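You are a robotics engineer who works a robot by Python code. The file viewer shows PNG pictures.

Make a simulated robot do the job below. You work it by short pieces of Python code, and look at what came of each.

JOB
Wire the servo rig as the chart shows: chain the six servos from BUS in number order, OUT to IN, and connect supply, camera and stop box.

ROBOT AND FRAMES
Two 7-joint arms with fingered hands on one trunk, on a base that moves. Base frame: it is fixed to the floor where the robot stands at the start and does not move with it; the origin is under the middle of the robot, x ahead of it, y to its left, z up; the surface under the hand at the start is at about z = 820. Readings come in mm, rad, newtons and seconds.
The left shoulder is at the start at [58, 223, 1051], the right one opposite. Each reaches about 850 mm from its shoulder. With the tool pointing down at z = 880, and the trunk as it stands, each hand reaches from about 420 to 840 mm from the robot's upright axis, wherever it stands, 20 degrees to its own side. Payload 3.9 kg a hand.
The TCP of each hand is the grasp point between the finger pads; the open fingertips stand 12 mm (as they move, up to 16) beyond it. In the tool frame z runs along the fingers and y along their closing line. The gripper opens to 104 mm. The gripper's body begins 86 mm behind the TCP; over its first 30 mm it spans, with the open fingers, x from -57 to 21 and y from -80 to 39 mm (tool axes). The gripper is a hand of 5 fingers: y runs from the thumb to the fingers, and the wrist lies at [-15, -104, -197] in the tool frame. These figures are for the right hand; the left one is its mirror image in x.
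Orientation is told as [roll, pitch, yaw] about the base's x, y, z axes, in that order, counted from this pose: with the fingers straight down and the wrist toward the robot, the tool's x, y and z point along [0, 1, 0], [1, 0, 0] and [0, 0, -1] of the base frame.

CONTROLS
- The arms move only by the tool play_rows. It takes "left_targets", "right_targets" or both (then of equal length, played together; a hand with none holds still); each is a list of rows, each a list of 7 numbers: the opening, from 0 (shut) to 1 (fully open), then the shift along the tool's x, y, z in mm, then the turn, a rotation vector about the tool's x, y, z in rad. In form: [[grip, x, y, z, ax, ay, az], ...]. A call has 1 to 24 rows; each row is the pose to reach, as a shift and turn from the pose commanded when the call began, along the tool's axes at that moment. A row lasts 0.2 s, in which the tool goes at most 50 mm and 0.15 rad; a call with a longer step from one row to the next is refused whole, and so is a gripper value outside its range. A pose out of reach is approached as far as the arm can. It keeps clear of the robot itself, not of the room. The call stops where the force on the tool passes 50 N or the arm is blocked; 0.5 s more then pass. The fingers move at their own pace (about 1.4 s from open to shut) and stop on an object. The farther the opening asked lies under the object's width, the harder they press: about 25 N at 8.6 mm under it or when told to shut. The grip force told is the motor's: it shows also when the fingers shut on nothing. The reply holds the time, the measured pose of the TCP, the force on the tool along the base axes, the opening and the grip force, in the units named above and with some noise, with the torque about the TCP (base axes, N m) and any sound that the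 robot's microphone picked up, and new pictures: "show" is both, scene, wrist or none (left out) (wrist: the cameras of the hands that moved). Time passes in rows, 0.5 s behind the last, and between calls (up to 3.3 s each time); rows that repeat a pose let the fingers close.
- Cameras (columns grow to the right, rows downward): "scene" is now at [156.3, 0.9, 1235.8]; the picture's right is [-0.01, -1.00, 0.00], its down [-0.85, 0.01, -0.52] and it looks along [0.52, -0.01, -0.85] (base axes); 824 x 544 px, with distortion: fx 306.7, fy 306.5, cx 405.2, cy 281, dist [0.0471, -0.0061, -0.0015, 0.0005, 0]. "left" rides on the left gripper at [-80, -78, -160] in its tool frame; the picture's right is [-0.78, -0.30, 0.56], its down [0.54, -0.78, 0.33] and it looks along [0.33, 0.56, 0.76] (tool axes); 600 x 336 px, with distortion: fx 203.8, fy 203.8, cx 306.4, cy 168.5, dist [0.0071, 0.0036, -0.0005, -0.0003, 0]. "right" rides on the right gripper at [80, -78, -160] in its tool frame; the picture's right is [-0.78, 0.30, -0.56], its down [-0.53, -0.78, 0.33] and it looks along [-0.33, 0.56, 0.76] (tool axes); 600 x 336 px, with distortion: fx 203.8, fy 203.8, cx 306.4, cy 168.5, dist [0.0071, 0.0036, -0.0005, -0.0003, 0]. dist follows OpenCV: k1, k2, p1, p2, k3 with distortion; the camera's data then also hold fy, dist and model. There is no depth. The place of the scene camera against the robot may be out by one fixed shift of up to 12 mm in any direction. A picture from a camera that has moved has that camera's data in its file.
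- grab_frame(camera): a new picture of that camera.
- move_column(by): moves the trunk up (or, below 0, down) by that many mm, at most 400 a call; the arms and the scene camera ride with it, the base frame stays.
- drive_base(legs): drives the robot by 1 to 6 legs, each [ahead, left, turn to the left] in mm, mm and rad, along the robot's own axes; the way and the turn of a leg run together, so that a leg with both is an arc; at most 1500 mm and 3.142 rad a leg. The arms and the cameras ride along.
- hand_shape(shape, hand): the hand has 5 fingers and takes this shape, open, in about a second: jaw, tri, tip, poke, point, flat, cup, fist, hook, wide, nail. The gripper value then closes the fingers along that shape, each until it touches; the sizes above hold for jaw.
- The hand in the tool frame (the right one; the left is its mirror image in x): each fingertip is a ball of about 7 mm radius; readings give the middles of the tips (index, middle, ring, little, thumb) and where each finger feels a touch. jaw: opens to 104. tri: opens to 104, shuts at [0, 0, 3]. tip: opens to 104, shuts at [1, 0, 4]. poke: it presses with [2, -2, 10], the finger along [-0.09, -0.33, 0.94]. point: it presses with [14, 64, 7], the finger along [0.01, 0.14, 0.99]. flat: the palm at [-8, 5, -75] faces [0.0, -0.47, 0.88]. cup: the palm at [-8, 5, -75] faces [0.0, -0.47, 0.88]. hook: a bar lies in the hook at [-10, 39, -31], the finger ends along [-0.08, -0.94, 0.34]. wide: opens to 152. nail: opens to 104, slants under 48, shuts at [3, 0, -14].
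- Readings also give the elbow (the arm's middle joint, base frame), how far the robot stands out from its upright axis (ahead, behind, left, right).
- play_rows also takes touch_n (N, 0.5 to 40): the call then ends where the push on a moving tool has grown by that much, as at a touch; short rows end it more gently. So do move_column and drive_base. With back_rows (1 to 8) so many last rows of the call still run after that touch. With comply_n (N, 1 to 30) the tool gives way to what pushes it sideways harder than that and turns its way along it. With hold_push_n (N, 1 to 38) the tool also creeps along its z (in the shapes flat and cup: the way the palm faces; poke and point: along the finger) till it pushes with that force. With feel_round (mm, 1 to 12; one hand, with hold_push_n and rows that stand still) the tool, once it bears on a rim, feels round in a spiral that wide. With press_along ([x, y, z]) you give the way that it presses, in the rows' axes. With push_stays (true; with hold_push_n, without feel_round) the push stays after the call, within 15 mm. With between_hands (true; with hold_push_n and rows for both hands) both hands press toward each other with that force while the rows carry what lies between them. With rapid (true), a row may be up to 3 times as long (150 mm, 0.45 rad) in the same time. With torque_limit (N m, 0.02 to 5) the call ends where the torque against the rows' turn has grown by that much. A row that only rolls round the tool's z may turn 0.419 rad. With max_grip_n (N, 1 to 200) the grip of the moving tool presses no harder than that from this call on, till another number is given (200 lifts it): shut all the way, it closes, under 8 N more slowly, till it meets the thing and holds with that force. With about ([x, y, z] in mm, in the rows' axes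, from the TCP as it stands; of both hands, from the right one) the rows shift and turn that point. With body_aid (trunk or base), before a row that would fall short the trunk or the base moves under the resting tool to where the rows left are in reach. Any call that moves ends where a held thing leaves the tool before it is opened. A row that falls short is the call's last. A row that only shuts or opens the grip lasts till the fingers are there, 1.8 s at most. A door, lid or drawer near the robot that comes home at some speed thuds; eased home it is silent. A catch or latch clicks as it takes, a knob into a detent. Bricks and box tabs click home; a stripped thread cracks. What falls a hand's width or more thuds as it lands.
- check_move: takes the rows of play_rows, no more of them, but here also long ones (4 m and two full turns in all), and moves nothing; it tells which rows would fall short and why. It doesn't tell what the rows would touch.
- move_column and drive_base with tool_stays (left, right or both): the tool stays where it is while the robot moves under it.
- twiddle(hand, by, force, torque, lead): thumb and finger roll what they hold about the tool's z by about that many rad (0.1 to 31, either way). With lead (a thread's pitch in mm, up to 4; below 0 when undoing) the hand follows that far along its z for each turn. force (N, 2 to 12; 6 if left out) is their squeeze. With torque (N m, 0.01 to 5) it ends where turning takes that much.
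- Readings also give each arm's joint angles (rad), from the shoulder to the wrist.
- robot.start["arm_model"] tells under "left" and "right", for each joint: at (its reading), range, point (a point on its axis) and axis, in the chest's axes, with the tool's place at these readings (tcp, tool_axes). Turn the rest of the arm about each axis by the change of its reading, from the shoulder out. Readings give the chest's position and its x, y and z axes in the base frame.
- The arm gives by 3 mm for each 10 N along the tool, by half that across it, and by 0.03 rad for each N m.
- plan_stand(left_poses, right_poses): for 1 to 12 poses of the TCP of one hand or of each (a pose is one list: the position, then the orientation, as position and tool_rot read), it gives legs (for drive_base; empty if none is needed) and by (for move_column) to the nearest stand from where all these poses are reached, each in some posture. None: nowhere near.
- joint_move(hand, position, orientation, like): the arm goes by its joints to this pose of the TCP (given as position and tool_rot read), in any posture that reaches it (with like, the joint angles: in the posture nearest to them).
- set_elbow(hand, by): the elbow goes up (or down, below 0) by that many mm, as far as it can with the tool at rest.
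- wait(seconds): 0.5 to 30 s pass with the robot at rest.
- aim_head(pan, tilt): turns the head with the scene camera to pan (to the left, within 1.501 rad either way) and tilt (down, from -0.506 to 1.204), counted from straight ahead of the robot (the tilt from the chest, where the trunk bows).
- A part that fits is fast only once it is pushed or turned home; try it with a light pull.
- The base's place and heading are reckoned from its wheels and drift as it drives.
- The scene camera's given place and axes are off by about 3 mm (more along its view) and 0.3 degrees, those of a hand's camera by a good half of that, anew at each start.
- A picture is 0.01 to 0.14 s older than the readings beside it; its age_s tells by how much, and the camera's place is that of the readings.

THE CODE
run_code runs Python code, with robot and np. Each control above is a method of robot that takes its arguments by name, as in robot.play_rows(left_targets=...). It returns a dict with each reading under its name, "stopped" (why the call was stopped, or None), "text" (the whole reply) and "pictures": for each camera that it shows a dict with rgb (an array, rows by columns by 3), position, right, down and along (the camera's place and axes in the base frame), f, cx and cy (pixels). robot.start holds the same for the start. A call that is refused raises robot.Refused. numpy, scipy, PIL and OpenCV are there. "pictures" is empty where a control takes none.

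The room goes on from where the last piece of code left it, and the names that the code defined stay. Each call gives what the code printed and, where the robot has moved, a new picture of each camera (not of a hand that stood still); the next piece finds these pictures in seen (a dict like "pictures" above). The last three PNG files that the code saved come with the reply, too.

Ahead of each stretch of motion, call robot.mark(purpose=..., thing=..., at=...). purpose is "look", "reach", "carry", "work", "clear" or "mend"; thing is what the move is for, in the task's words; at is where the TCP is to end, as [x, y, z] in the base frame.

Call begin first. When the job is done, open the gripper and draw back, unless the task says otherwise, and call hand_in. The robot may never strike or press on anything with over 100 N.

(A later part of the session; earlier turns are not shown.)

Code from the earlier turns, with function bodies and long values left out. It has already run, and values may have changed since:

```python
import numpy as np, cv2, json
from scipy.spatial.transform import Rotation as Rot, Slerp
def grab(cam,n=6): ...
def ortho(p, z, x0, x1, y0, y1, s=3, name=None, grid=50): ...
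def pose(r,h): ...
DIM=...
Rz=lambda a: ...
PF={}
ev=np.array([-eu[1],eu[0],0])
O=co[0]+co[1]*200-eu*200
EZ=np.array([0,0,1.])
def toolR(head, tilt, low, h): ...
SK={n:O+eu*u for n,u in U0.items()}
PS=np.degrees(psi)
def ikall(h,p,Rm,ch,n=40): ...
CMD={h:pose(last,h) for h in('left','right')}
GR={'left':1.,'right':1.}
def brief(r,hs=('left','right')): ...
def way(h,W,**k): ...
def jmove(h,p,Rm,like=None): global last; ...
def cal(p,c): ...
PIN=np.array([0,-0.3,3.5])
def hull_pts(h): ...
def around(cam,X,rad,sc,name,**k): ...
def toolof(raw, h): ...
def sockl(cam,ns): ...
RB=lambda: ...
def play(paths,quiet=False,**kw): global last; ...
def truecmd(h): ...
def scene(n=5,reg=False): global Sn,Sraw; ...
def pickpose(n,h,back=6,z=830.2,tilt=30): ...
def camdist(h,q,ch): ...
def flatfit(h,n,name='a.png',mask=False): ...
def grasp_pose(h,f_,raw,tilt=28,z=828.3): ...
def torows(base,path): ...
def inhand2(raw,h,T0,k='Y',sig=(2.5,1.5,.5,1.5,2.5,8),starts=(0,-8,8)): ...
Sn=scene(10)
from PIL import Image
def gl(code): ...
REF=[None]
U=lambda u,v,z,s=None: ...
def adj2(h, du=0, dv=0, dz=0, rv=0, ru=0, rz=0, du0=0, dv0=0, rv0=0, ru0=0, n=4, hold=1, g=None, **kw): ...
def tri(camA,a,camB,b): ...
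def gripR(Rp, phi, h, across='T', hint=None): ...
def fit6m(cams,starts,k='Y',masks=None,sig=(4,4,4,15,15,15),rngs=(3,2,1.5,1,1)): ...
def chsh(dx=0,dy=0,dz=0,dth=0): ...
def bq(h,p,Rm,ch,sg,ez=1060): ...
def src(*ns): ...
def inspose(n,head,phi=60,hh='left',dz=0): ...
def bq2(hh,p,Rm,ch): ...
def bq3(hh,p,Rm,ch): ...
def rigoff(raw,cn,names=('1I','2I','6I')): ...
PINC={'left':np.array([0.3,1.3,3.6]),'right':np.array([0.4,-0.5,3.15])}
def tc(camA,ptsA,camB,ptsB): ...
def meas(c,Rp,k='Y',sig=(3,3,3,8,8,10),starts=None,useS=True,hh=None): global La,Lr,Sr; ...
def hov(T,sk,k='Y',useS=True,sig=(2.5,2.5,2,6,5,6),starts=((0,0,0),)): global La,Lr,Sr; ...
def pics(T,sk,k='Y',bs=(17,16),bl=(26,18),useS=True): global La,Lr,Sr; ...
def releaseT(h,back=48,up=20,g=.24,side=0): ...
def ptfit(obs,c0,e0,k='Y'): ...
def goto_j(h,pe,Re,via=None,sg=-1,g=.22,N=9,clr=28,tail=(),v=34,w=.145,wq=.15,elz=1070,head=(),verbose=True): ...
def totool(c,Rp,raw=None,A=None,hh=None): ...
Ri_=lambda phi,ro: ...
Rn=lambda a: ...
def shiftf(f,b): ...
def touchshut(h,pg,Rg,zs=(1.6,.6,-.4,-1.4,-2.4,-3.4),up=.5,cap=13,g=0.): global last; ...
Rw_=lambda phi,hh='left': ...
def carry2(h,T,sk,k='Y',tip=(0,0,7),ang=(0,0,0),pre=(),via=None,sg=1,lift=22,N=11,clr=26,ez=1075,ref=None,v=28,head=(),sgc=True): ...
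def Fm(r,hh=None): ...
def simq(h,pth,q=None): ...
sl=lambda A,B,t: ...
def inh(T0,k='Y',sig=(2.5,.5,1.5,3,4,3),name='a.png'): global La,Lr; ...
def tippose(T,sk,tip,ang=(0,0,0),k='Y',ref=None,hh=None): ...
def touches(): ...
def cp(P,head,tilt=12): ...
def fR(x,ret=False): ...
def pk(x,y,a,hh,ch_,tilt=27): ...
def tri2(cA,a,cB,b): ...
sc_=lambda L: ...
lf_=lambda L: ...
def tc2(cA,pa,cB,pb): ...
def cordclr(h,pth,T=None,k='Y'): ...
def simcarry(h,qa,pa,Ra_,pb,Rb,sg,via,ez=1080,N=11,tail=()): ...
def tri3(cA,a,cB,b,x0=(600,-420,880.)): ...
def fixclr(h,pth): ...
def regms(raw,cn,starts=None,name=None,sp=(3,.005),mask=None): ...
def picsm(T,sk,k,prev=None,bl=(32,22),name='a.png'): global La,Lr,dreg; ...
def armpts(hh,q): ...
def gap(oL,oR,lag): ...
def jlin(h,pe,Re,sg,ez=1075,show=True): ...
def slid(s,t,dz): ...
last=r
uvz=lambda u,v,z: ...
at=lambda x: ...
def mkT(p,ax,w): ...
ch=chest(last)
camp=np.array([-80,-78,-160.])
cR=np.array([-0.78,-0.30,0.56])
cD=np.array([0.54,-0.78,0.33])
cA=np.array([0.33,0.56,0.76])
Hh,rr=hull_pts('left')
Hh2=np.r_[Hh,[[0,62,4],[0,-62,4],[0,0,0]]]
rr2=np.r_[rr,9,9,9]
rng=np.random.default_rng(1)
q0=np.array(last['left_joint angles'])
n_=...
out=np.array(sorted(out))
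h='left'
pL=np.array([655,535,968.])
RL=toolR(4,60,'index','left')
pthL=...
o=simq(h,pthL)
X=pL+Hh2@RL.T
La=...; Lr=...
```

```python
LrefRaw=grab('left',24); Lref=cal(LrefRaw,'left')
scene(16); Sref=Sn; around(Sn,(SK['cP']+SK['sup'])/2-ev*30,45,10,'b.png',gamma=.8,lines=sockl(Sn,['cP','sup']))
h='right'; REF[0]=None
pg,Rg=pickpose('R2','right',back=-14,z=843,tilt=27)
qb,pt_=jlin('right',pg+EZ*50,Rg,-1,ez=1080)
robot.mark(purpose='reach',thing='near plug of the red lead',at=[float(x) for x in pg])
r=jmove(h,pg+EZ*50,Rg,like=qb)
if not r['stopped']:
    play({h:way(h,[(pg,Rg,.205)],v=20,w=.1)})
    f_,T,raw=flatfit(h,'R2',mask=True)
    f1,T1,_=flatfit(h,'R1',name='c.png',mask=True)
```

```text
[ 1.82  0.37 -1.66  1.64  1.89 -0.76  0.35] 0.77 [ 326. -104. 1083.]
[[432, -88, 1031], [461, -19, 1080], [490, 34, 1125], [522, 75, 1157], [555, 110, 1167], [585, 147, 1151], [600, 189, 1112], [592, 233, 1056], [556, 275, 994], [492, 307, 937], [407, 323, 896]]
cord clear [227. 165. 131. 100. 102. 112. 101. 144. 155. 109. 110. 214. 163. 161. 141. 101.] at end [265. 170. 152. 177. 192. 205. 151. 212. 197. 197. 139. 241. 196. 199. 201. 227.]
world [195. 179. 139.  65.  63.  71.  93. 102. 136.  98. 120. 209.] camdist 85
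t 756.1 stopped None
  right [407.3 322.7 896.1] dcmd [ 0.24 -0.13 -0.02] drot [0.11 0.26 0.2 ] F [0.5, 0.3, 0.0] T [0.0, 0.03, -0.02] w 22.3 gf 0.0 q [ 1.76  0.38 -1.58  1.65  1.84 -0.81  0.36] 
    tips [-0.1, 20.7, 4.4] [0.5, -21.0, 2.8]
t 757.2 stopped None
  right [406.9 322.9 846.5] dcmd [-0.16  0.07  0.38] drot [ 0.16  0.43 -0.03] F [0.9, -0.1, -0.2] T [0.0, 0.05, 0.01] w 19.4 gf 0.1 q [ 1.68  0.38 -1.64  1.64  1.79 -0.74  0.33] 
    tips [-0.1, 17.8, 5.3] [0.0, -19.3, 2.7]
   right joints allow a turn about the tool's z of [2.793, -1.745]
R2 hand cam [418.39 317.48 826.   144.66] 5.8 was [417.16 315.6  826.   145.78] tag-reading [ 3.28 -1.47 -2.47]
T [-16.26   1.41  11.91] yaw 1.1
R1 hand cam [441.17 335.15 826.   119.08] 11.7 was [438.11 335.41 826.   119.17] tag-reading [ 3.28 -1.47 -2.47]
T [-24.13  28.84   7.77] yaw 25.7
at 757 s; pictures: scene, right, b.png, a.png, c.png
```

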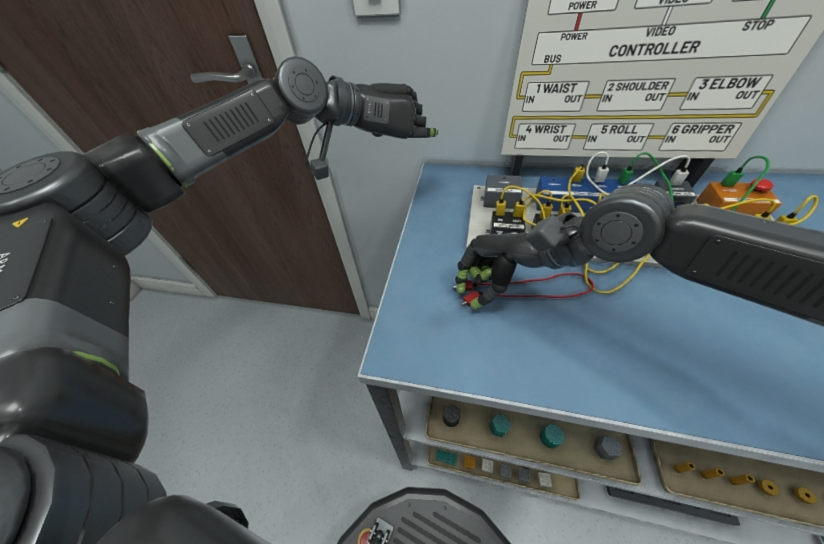

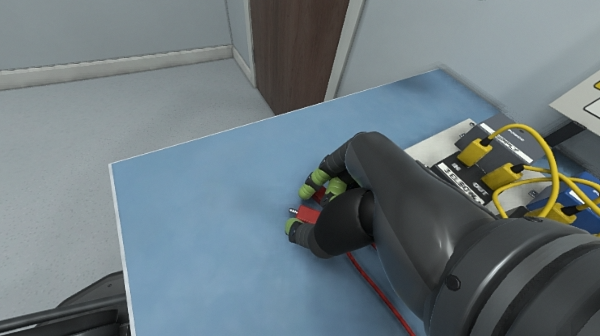

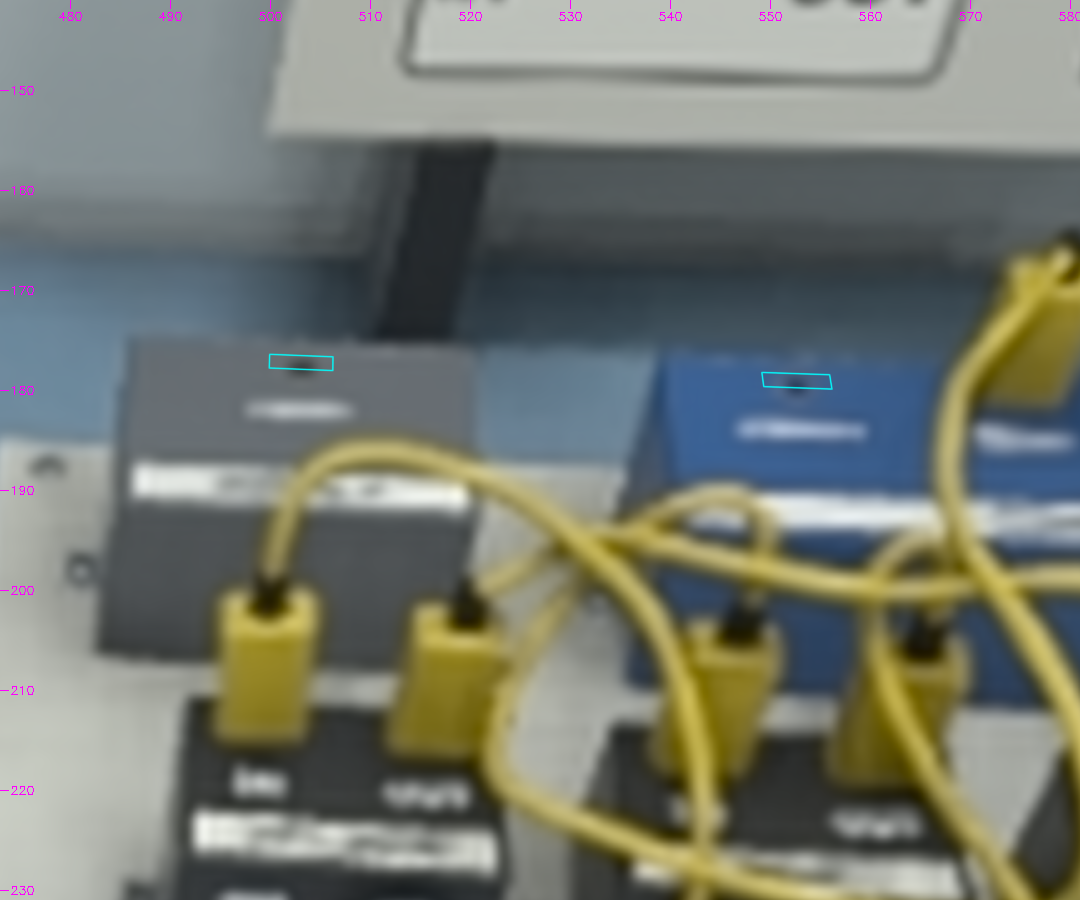

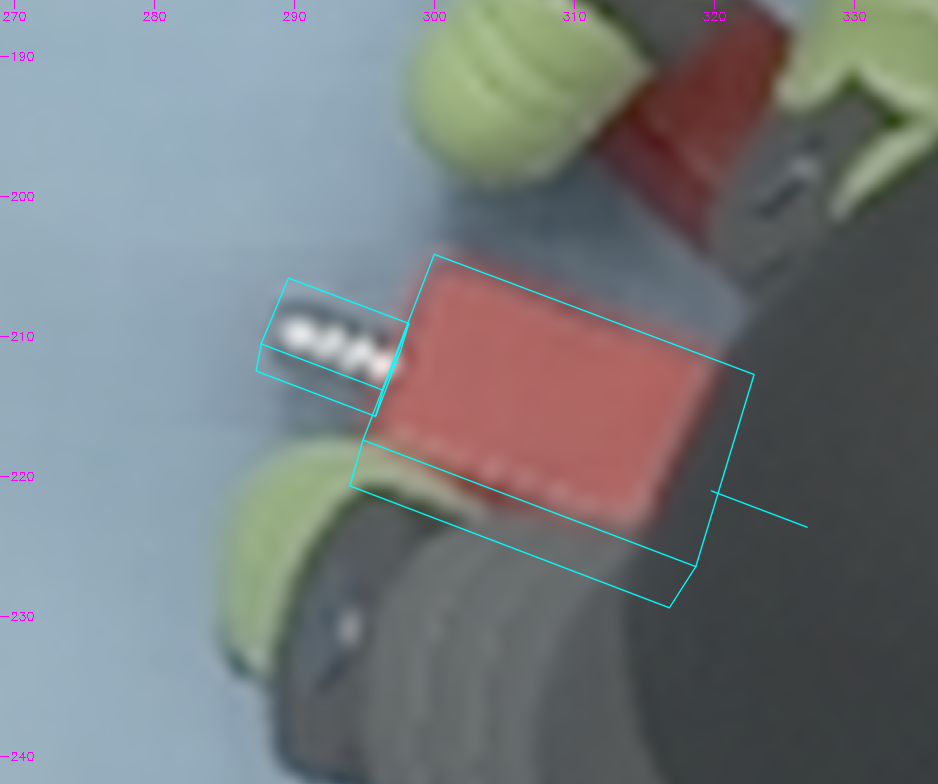

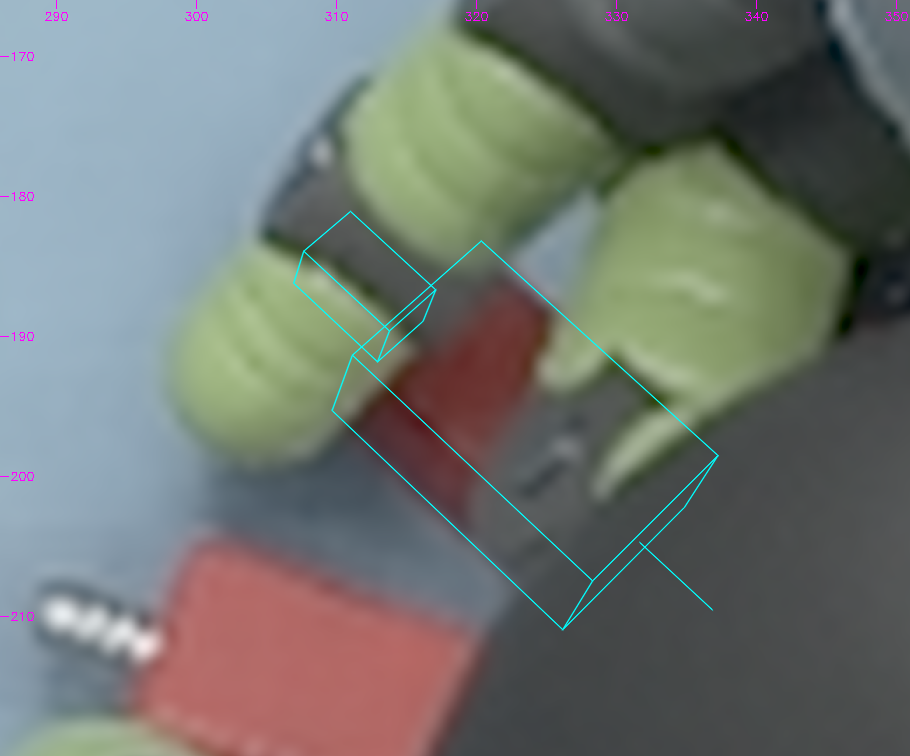

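```python
PF['R2']=f_.copy()
pg,Rg=grasp_pose(h,f_,raw,27,828); d=Rz(np.radians(f_[3]))[:,0]; g0=GR[h]; pg=pg-Rg[:,1]*.5
p1=pg+d*19; print(p1-CMD[h][0])
play({h:way(h,[(p1+EZ*3.6,Rg,g0)],v=9,w=.08)},quiet=True)
rows=[(p1+EZ*z,Rg,g0) for z in(2.6,1.6,.6,-.4,-1.4,-2.4,-3.4)]; pe=p1+EZ*(-3.4+1.1)
back=[(pe-d*s,Rg,g0) for s in (1,5,10,15,19)]
r=robot.play_rows(right_targets=torows(CMD[h],rows+back),touch_n=1.8,back_rows=5,max_grip_n=12); last=r
CMD[h]=(pose(r,h)[0],Rg); CMD[h]=(truecmd(h),Rg); brief(r,(h,)); print('pinch z by reading',(pose(r,h)[0]+pose(r,h)[1]@PIN)[2])
f2,T,raw2=flatfit(h,'R2',mask=True)
pt,Rt=toolof(raw2,h); print('pinch rel',(pt+Rt@PINC[h]-f2[:3])@Rz(np.radians(f2[3])))
scene(6); ortho(Sn,826,380,480,270,370,s=8,name='c.png',grid=10)
```

```text
[ -2.15   3.39 -15.27]
t 760.7 stopped None
  right [421.6 315.5 833.9] dcmd [ 1.33 -0.04 -0.59] drot [-0.02 -0.13  0.03] F [-0.5, -0.3, 0.2] T [-0.01, -0.02, 0.0] w 19.0 gf 0.0 q [ 1.66  0.39 -1.64  1.61  1.77 -0.73  0.3 ] 
    tips [-0.4, 18.1, 3.5] [0.0, -19.3, 2.7]
   right joints allow a turn about the tool's z of [2.793, -1.745]
   a touch in row 4; it went on from row 8 
pinch z by reading 830.7704495505469
R2 hand cam [417.12 318.72 826.   145.27] 7.7 was [418.39 317.48 826.   144.66] tag-reading [ 0.39 -1.25  0.06]
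T [ 2.29  0.8  10.05] yaw -0.6
pinch rel [-4.77  1.37  5.32]
at 761 s; pictures: scene, right, a.png, c.png
```

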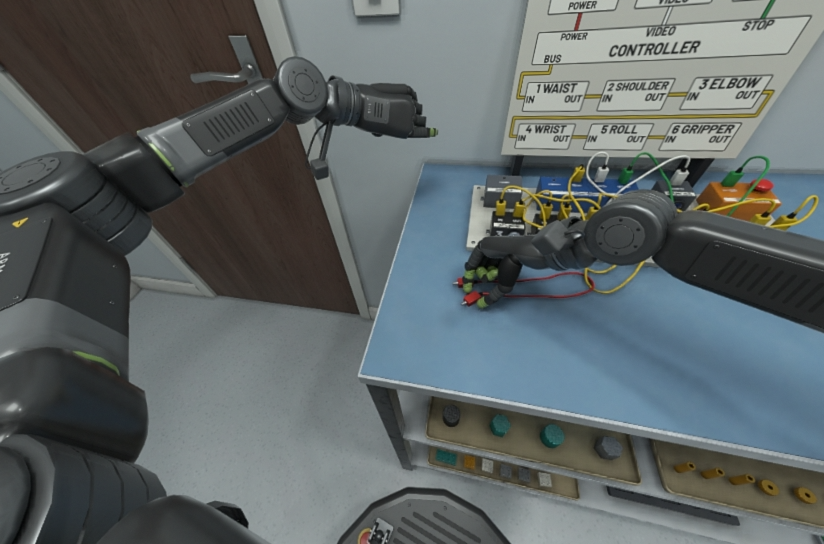

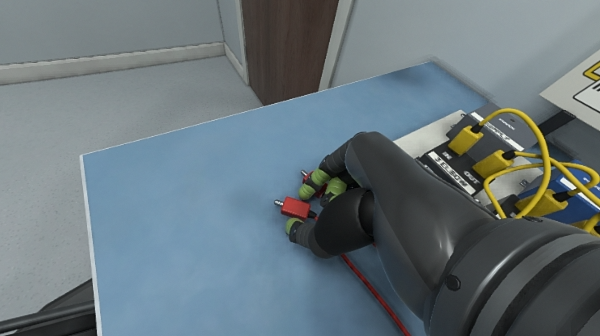

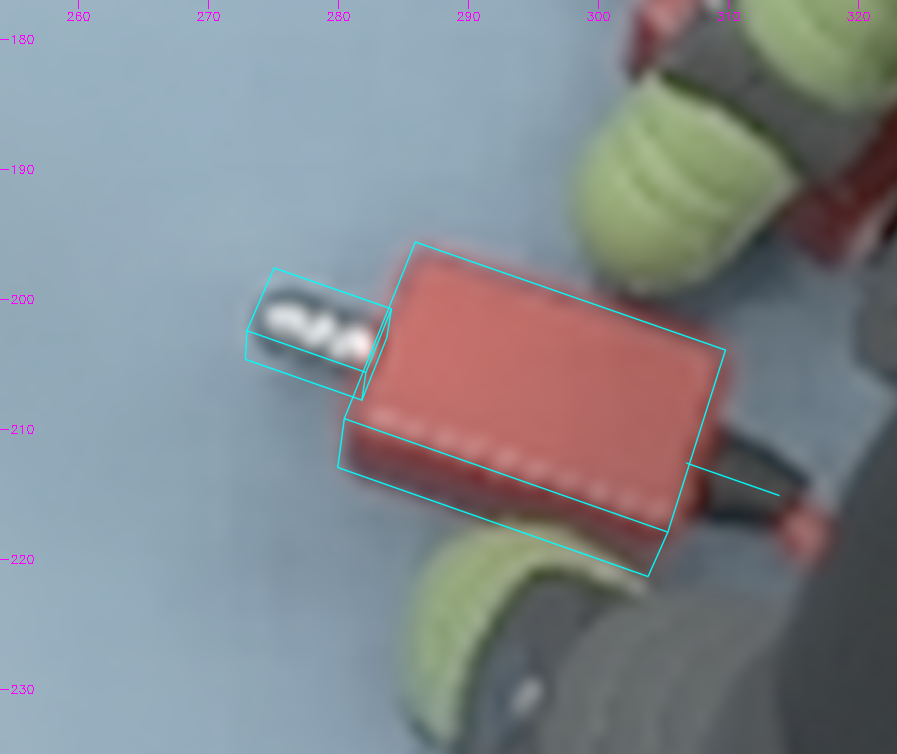

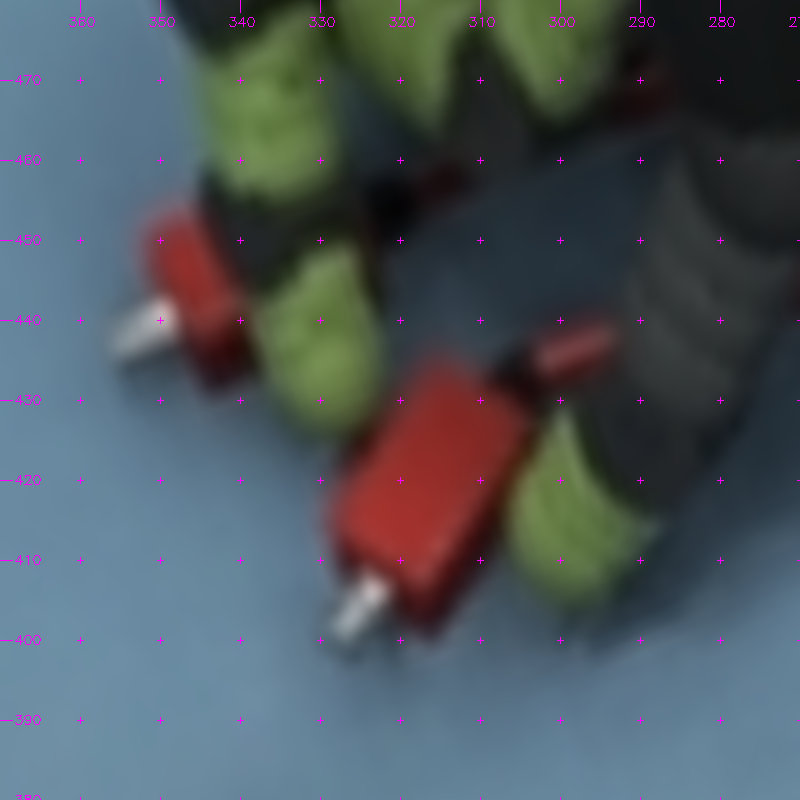

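```python
pg,Rg=grasp_pose(h,f2,raw2,27,828); pg=pg-Rg[:,1]*.4
print(pg-CMD[h][0])
touchshut(h,pg,Rg,zs=(1.5,.5,-.5,-1.5,-2.5,-3.5),up=0,cap=12)
T=inh((np.array([2.5,.8,7.6]),Rw_(63,'right')),'R')
```

```text
[ 0.36  0.96 -2.96]
t 763.3 stopped None
  right [420.4 316.6 832.4] dcmd [-0.43  0.36 -0.93] drot [-0.27  0.06 -0.15] F [0.1, 0.0, -0.4] T [-0.01, 0.0, -0.01] w 11.6 gf 5.2 q [ 1.65  0.38 -1.63  1.59  1.78 -0.75  0.28] 
    tips [0.4, 13.0, 4.4] [0.6, -13.1, 2.4]
   right_touch [[-0.3, 7.4, 3.6], None, None, None, [0.0, -8.6, 3.0]]
   right joints allow a turn about the tool's z of [2.618, -1.745]
   a touch in row 4; it went on from row 7 
pinch z by reading 829.2839123694437
in hand: shift [0.23 0.03 0.88] turn(roll,pitch,yaw) [ 1.46 -4.56  3.43] score 44.4 51
[3.26 0.48 6.55] [ 0.92 -0.06  0.38] [-0.04 -1.   -0.05] phi 67.6
centre z 827.2 rel pinch (axis,W,T) [-3.88  1.26  2.02]
at 763 s; pictures: scene, right, a.png
```

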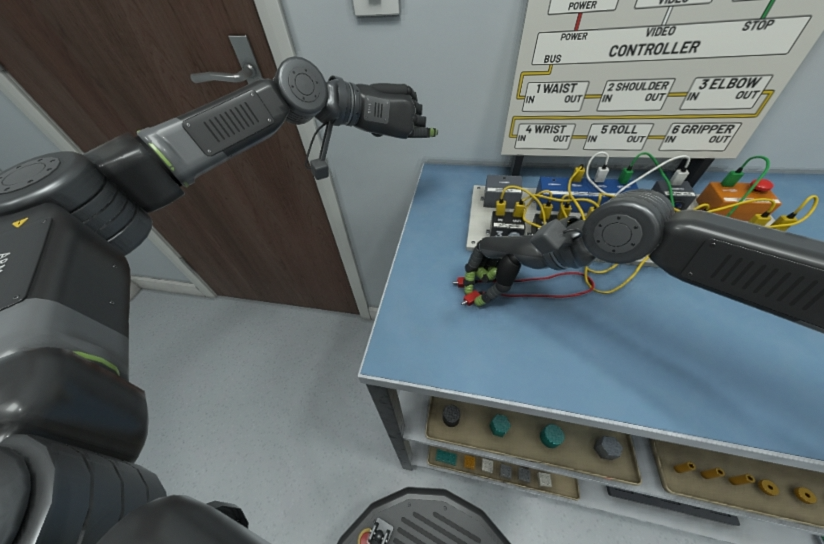

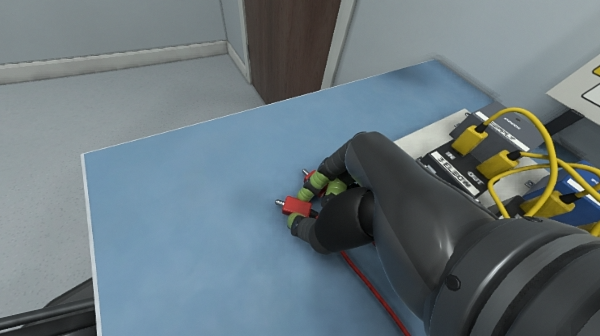

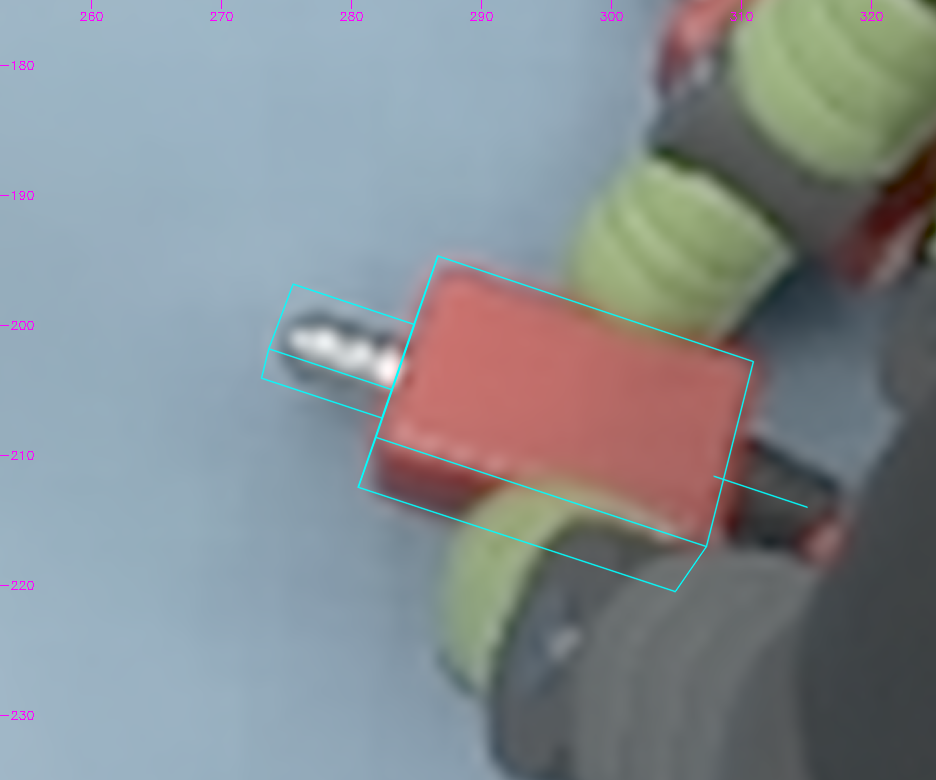

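```python
DIM['R'].update(nw=5.9,nh=.05,nl=9.2)
PF['R2']=f2.copy()
f3,Tb,raw3=flatfit(h,'R2',mask=True,name='b.png'); print(Tb[1][:,0],Tb[1][:,1],(PINC[h]-Tb[0])@Tb[1])
T=inh(Tb,'R',sig=(2.5,.5,1.,2,2,2))
sk=SK['cP']
pth=carry2(h,T,sk,'R',tip=(3,-4,40),ang=(0,0,-12),pre=[(4,-48,92)],via=[uvz(-20,-150,900),uvz(55,-85,975),uvz(95,10,1003)],sg=-1,sgc=False,N=13,lift=26)
o=simq(h,pth); print(o[::3].round(2))
```

```text
R2 hand cam [418.5  319.14 826.   146.85] 9.0 was [417.12 318.72 826.   145.27] tag-reading [ 2.23 -1.41 -0.81]
T [2.51 0.92 7.53] yaw -1.7
[ 0.89 -0.03  0.45] [-0.03 -1.   -0.01] [-3.82  1.52  2.96]
in hand: shift [-0.02 -0.1   0.66] turn(roll,pitch,yaw) [ 0.85 -0.19  1.62] score 43.0 41
[2.8  0.88 6.91] [ 0.89 -0.06  0.45] [-0.05 -1.   -0.03] phi 63.3
centre z 826.7 rel pinch (axis,W,T) [-3.75  1.62  2.27]
cost 0.8
[ 1.68  0.38 -1.6   1.6   1.81 -0.79  0.3 ] [421. 316. 859.] 106 1043 nose head  145 elev    0 | z head  145 tilt   27 | y head   55 elev   0
[ 1.72  0.4  -1.57  1.62  1.79 -0.8   0.16] [433. 309. 884.] 106 1055 nose head  150 elev   -8 | z head  137 tilt   20 | y head   60 elev   4
[ 1.76  0.43 -1.53  1.62  1.76 -0.81  0.03] [458. 294. 914.] 106 1069 nose head  152 elev  -17 | z head  114 tilt   13 | y head   65 elev   9
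[ 1.81  0.47 -1.49  1.6   1.69 -0.79 -0.11] [505. 270. 951.] 106 1083 nose head  151 elev  -29 | z head   59 tilt   14 | y head   69 elev  14
[ 1.83  0.5  -1.48  1.55  1.57 -0.73 -0.26] [559. 248. 981.] 106 1090 nose head  147 elev  -43 | z head   26 tilt   24 | y head   74 elev  17
[ 1.83  0.49 -1.49  1.49  1.43 -0.62 -0.41] [609. 235. 998.] 106 1090 nose head  141 elev  -58 | z head   12 tilt   38 | y head   80 elev  16
[ 1.82  0.45 -1.53  1.43  1.28 -0.52 -0.56] [648. 233. 999.] 106 1085 nose head  133 elev  -73 | z head    6 tilt   50 | y head   86 elev  11
[ 1.79  0.41 -1.57  1.37  1.13 -0.41 -0.71] [675. 236. 992.] 106 1077 nose head   69 elev  -86 | z head    3 tilt   63 | y head   92 elev   3
min clear [ 57. 102.  70.  16.  14.  22.  51.  44.  60.  48.  77.  79.]
tip [[-155, -300, -31], [-140, -288, 7], [-110, -257, 38], [-79, -219, 64], [-49, -175, 85], [-22, -126, 98], [-6, -84, 99], [3, -54, 93], [4, -42, 84], [4, -27, 67], [3, -13, 50], [3, -4, 40]]
23 rows: every row is in reach
camdist min 106.0 err 0.001 q end [ 1.7   0.29 -1.58  1.11  1.34 -0.3  -1.  ] clear [ 57. 102.  70.  16.  14.  22.  51.  44.  60.  48.  77.  79.]
[[  1.67   0.38  -1.61   1.59   1.8   -0.77   0.29 106.46   0.  ]
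 [  1.75   0.42  -1.52   1.62   1.76  -0.82   0.06 106.46   0.  ]
 [  1.8    0.48  -1.47   1.59   1.66  -0.8   -0.13 106.46   0.  ]
 [  1.82   0.49  -1.46   1.52   1.5   -0.7   -0.33 106.47   0.  ]
 [  1.8    0.45  -1.5    1.43   1.28  -0.54  -0.56 106.47   0.  ]
 [  1.78   0.41  -1.54   1.37   1.13  -0.43  -0.72 106.47   0.  ]
 [  1.74   0.36  -1.57   1.26   1.19  -0.37  -0.82 106.47   0.  ]
 [  1.7    0.3   -1.58   1.13   1.31  -0.31  -0.98 106.47   0.  ]]
at 763 s; pictures: scene, b.png, a.png
```

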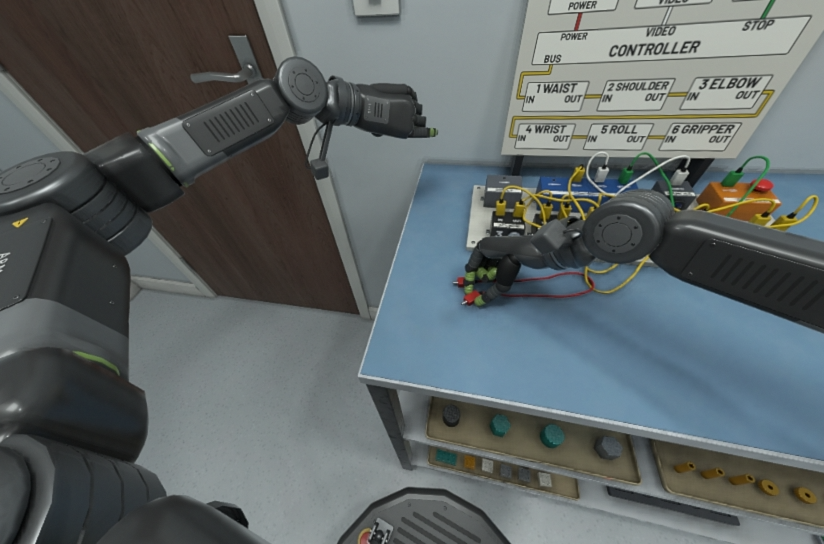

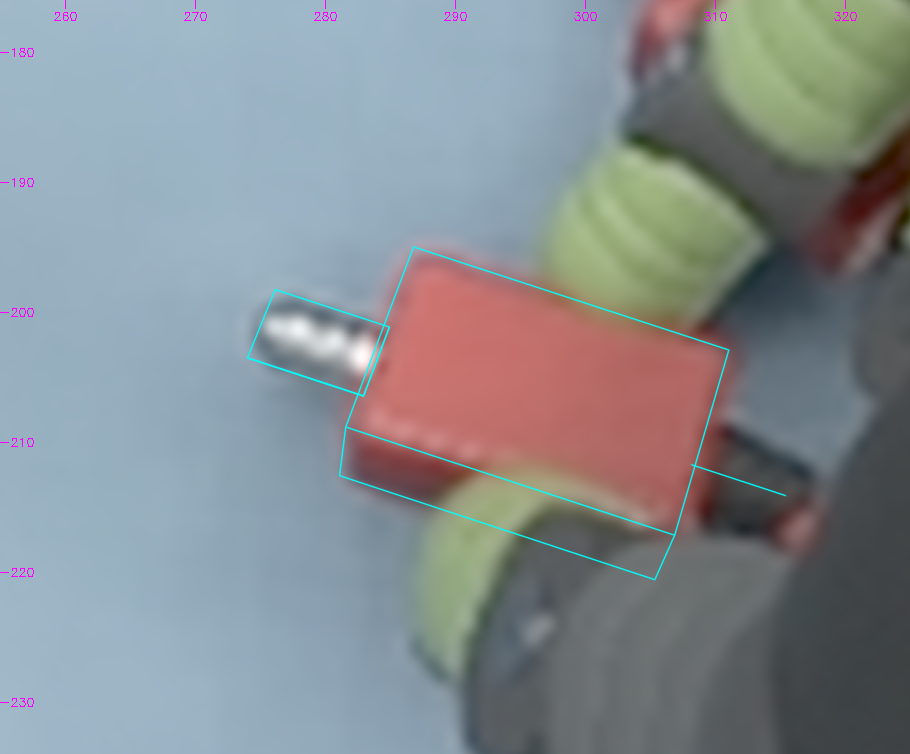

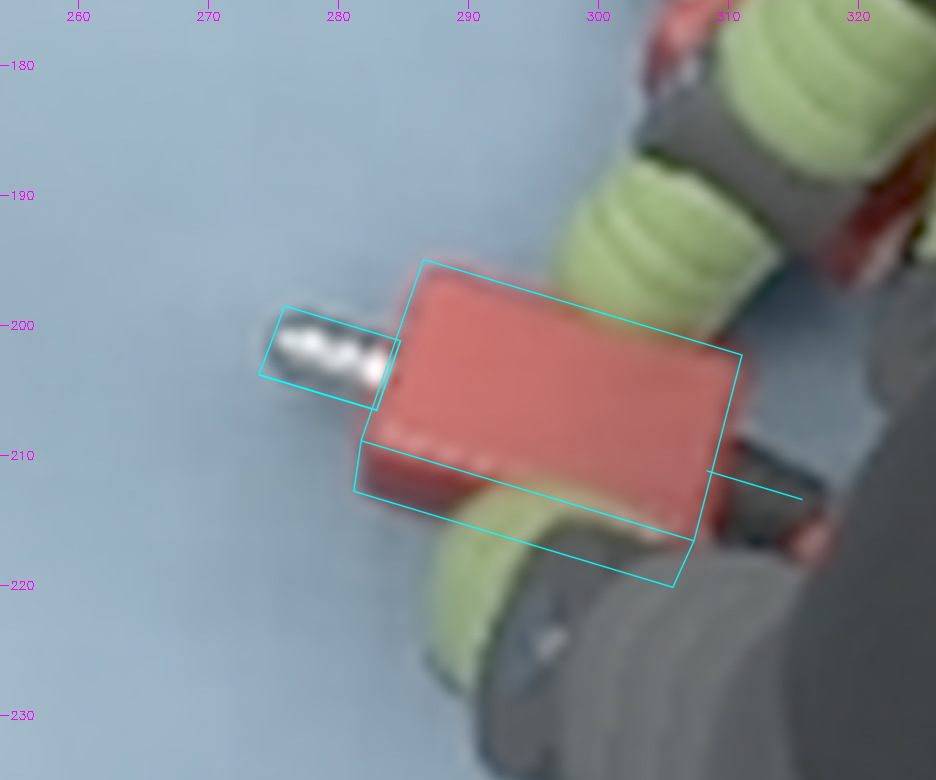

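```python
robot.mark(purpose='carry',thing='red lead to controller POWER',at=[float(x) for x in pth[-1][0]])
play({h:pth[:16]})
Tb0=T
T=inh(T,'R',sig=(2.5,.5,1.,2,4,2))
Image.fromarray(cv2.resize(La['rgb'],None,fx=2.2,fy=2.2,interpolation=cv2.INTER_CUBIC)).save('c.png')
scene(5); around(Sn,uvz(100,-60,850),110,4,'b.png',gamma=.8)
```

```text
t 767.0 stopped None
  right [674.6 235.2 992.3] dcmd [ 0.25 -0.9  -0.27] drot [-0.09  0.06  0.02] F [-0.3, -0.4, -0.4] T [0.01, 0.02, 0.0] w 11.5 gf 5.6 q [ 1.82  0.42 -1.6   1.38  1.15 -0.41 -0.68] 
    tips [1.0, 13.2, 4.6] [0.6, -14.4, 2.7]
   right_touch [[0.6, 8.3, 3.5], None, None, None, [1.2, -8.6, 3.2]]
   right joints allow a turn about the tool's z of [1.571, -2.967]
in hand: shift [0.33 0.5  1.36] turn(roll,pitch,yaw) [-3.01 -2.77 -1.12] score 43.5 50
[3.79 0.46 5.61] [ 0.91 -0.04  0.4 ] [-0.05 -1.    0.02] phi 66.1
centre z 989.1 rel pinch (axis,W,T) [-4.05  1.09  0.92]
at 767 s; pictures: scene, right, a.png, c.png, b.png
```

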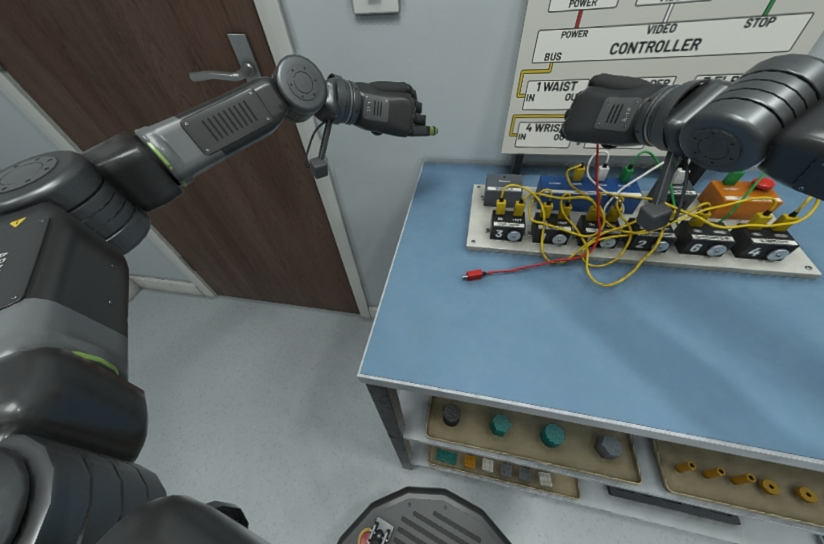

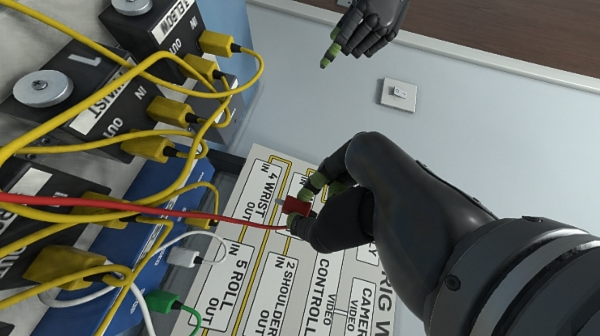

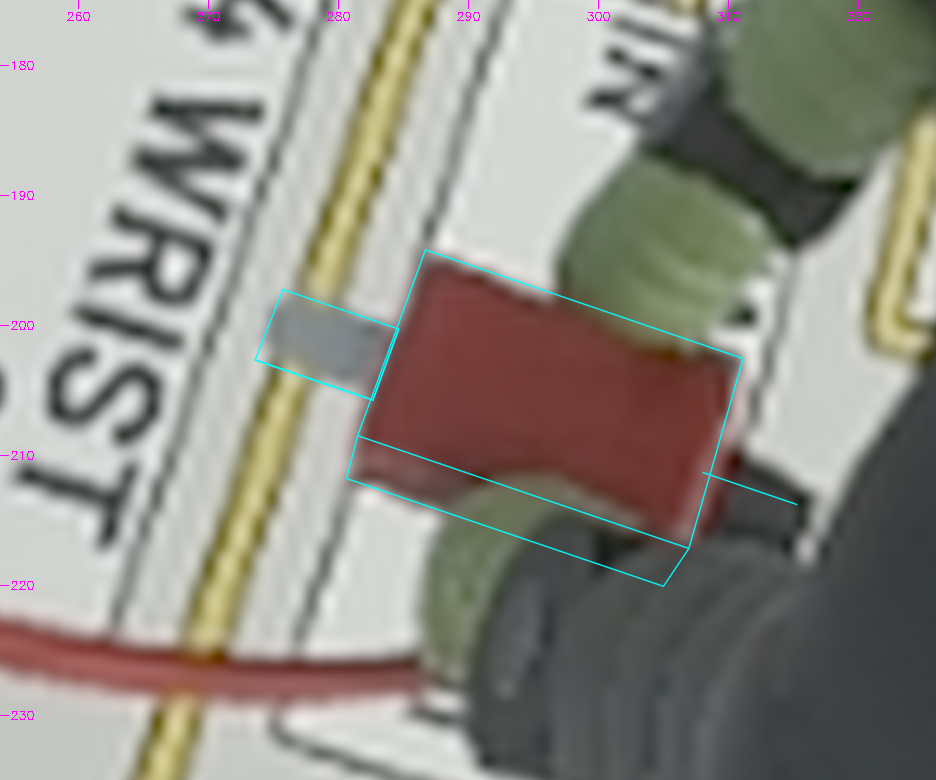

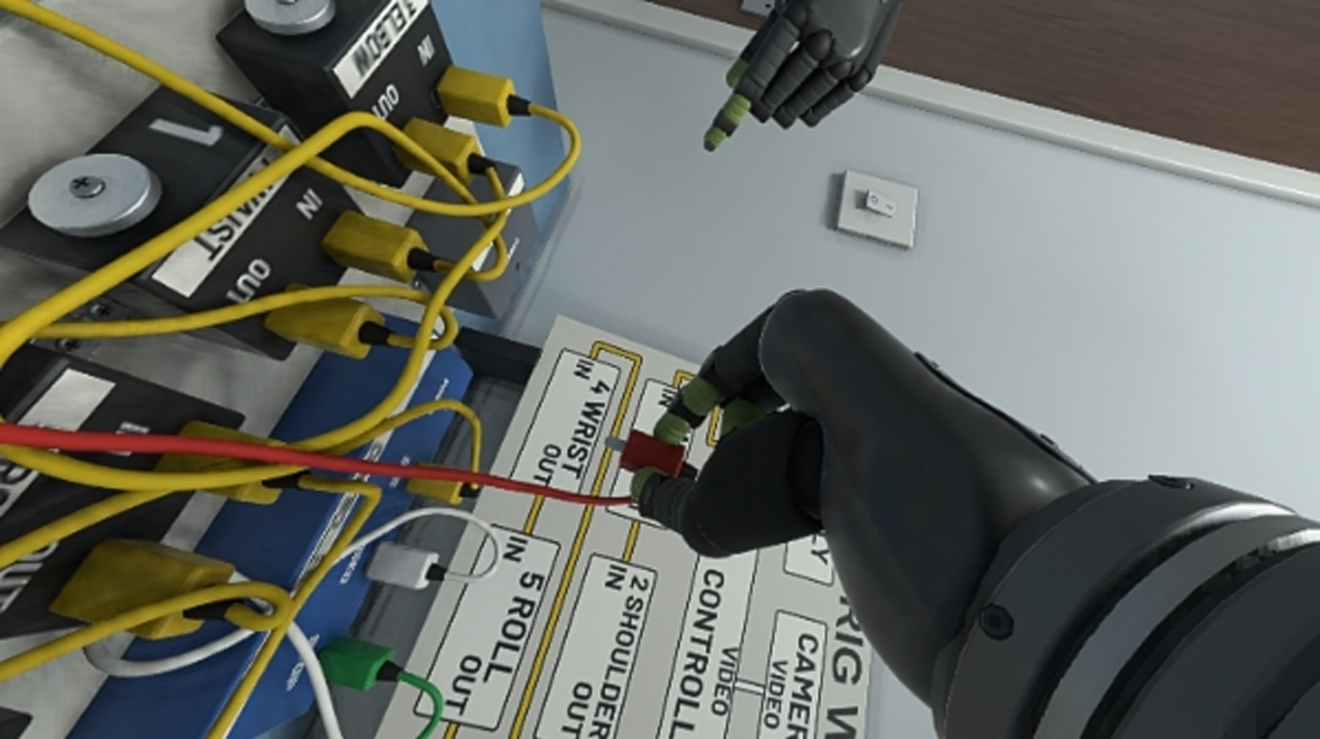

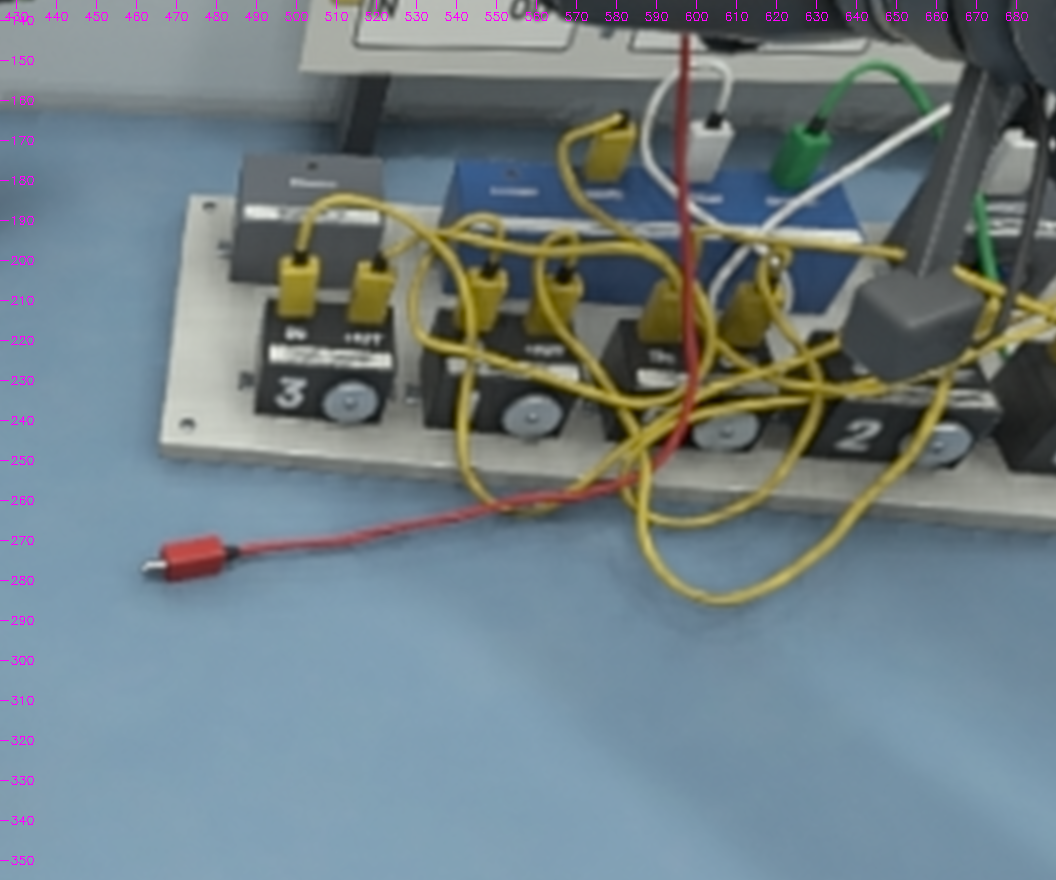

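```python
T=inhand2(Lr,h,Tb0,k='R',sig=(2.5,.5,.2,1.2,2.5,1.5),starts=(0,)); print(T[0],T[1][:,0],T[1][:,1])
CMD[h]=(truecmd(h),CMD[h][1])
w1=tippose(T,sk,(2,-16,56),(0,0,-12),'R'); w2=tippose(T,sk,(1,-4,30),(0,0,-12),'R')
pth=way(h,[w1,w2],v=13,w=.1,rnd=6); o=simq(h,pth)
play({h:pth},touch_n=3.5,max_grip_n=12.5)
T=inh(T,'R',sig=(2.5,.5,.2,1.2,2.5,1.5),name='b.png')
c,Rp=picsm(T,sk,'R')
Image.fromarray(cv2.resize(La['rgb'],None,fx=2.2,fy=2.2,interpolation=cv2.INTER_CUBIC)).save('c.png')
```

```text
in hand: shift [0.46 0.07 0.03] turn(roll,pitch,yaw) [-1.45 -2.74 -1.65] score 39.2 47
[3.33 0.93 6.87] [ 0.91 -0.03  0.41] [-0.03 -1.    0.  ]
camdist min 106.0 err 0.001 q end [ 1.69  0.29 -1.61  1.16  1.02 -0.29 -0.72] clear [ 45.  93.  58.  42.  38.  45.  77.  31.  46.  38. 112.  69.]
t 770.6 stopped None
  right [717.4 250.5 931.7] dcmd [0.05 0.62 0.93] drot [ 0.11 -0.08  0.26] F [-1.0, 0.8, -0.4] T [0.0, -0.03, 0.01] w 11.5 gf 5.4 q [ 1.71  0.29 -1.63  1.15  1.05 -0.27 -0.73] 
    tips [1.0, 13.2, 4.6] [0.6, -14.4, 2.7]
   right_touch [[1.2, 8.1, 3.6], None, None, None, [1.0, -8.2, 3.2]]
   right joints allow a turn about the tool's z of [1.047, 0.0]
in hand: shift [-0.13  0.38  0.04] turn(roll,pitch,yaw) [-1.88 -0.28 -1.45] score 42.6 51
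[3.23 0.68 6.75] [ 0.92 -0.    0.4 ] [-0.02 -1.    0.04] phi 66.4
centre z 928.5 rel pinch (axis,W,T) [-4.03  1.09  2.22]
[(267, [3.3, 1.3, -0.0]), (267, [3.3, 1.3, -0.0]), (259, [2.5, 1.6, -0.5]), (258, [2.5, 1.7, -0.6]), (258, [2.5, 1.6, -0.6])]
turn mrad [-5.04  3.03  2.22]
tip rel socket (u,v,z) [ 3.04  0.11 32.7 ] axis [-0.03 -0.   -1.  ] width dir [ 0.98 -0.17 -0.03]
angles [ 1.76 -0.1  -9.73]
at 771 s; pictures: scene, right, b.png, a.png, c.png
```

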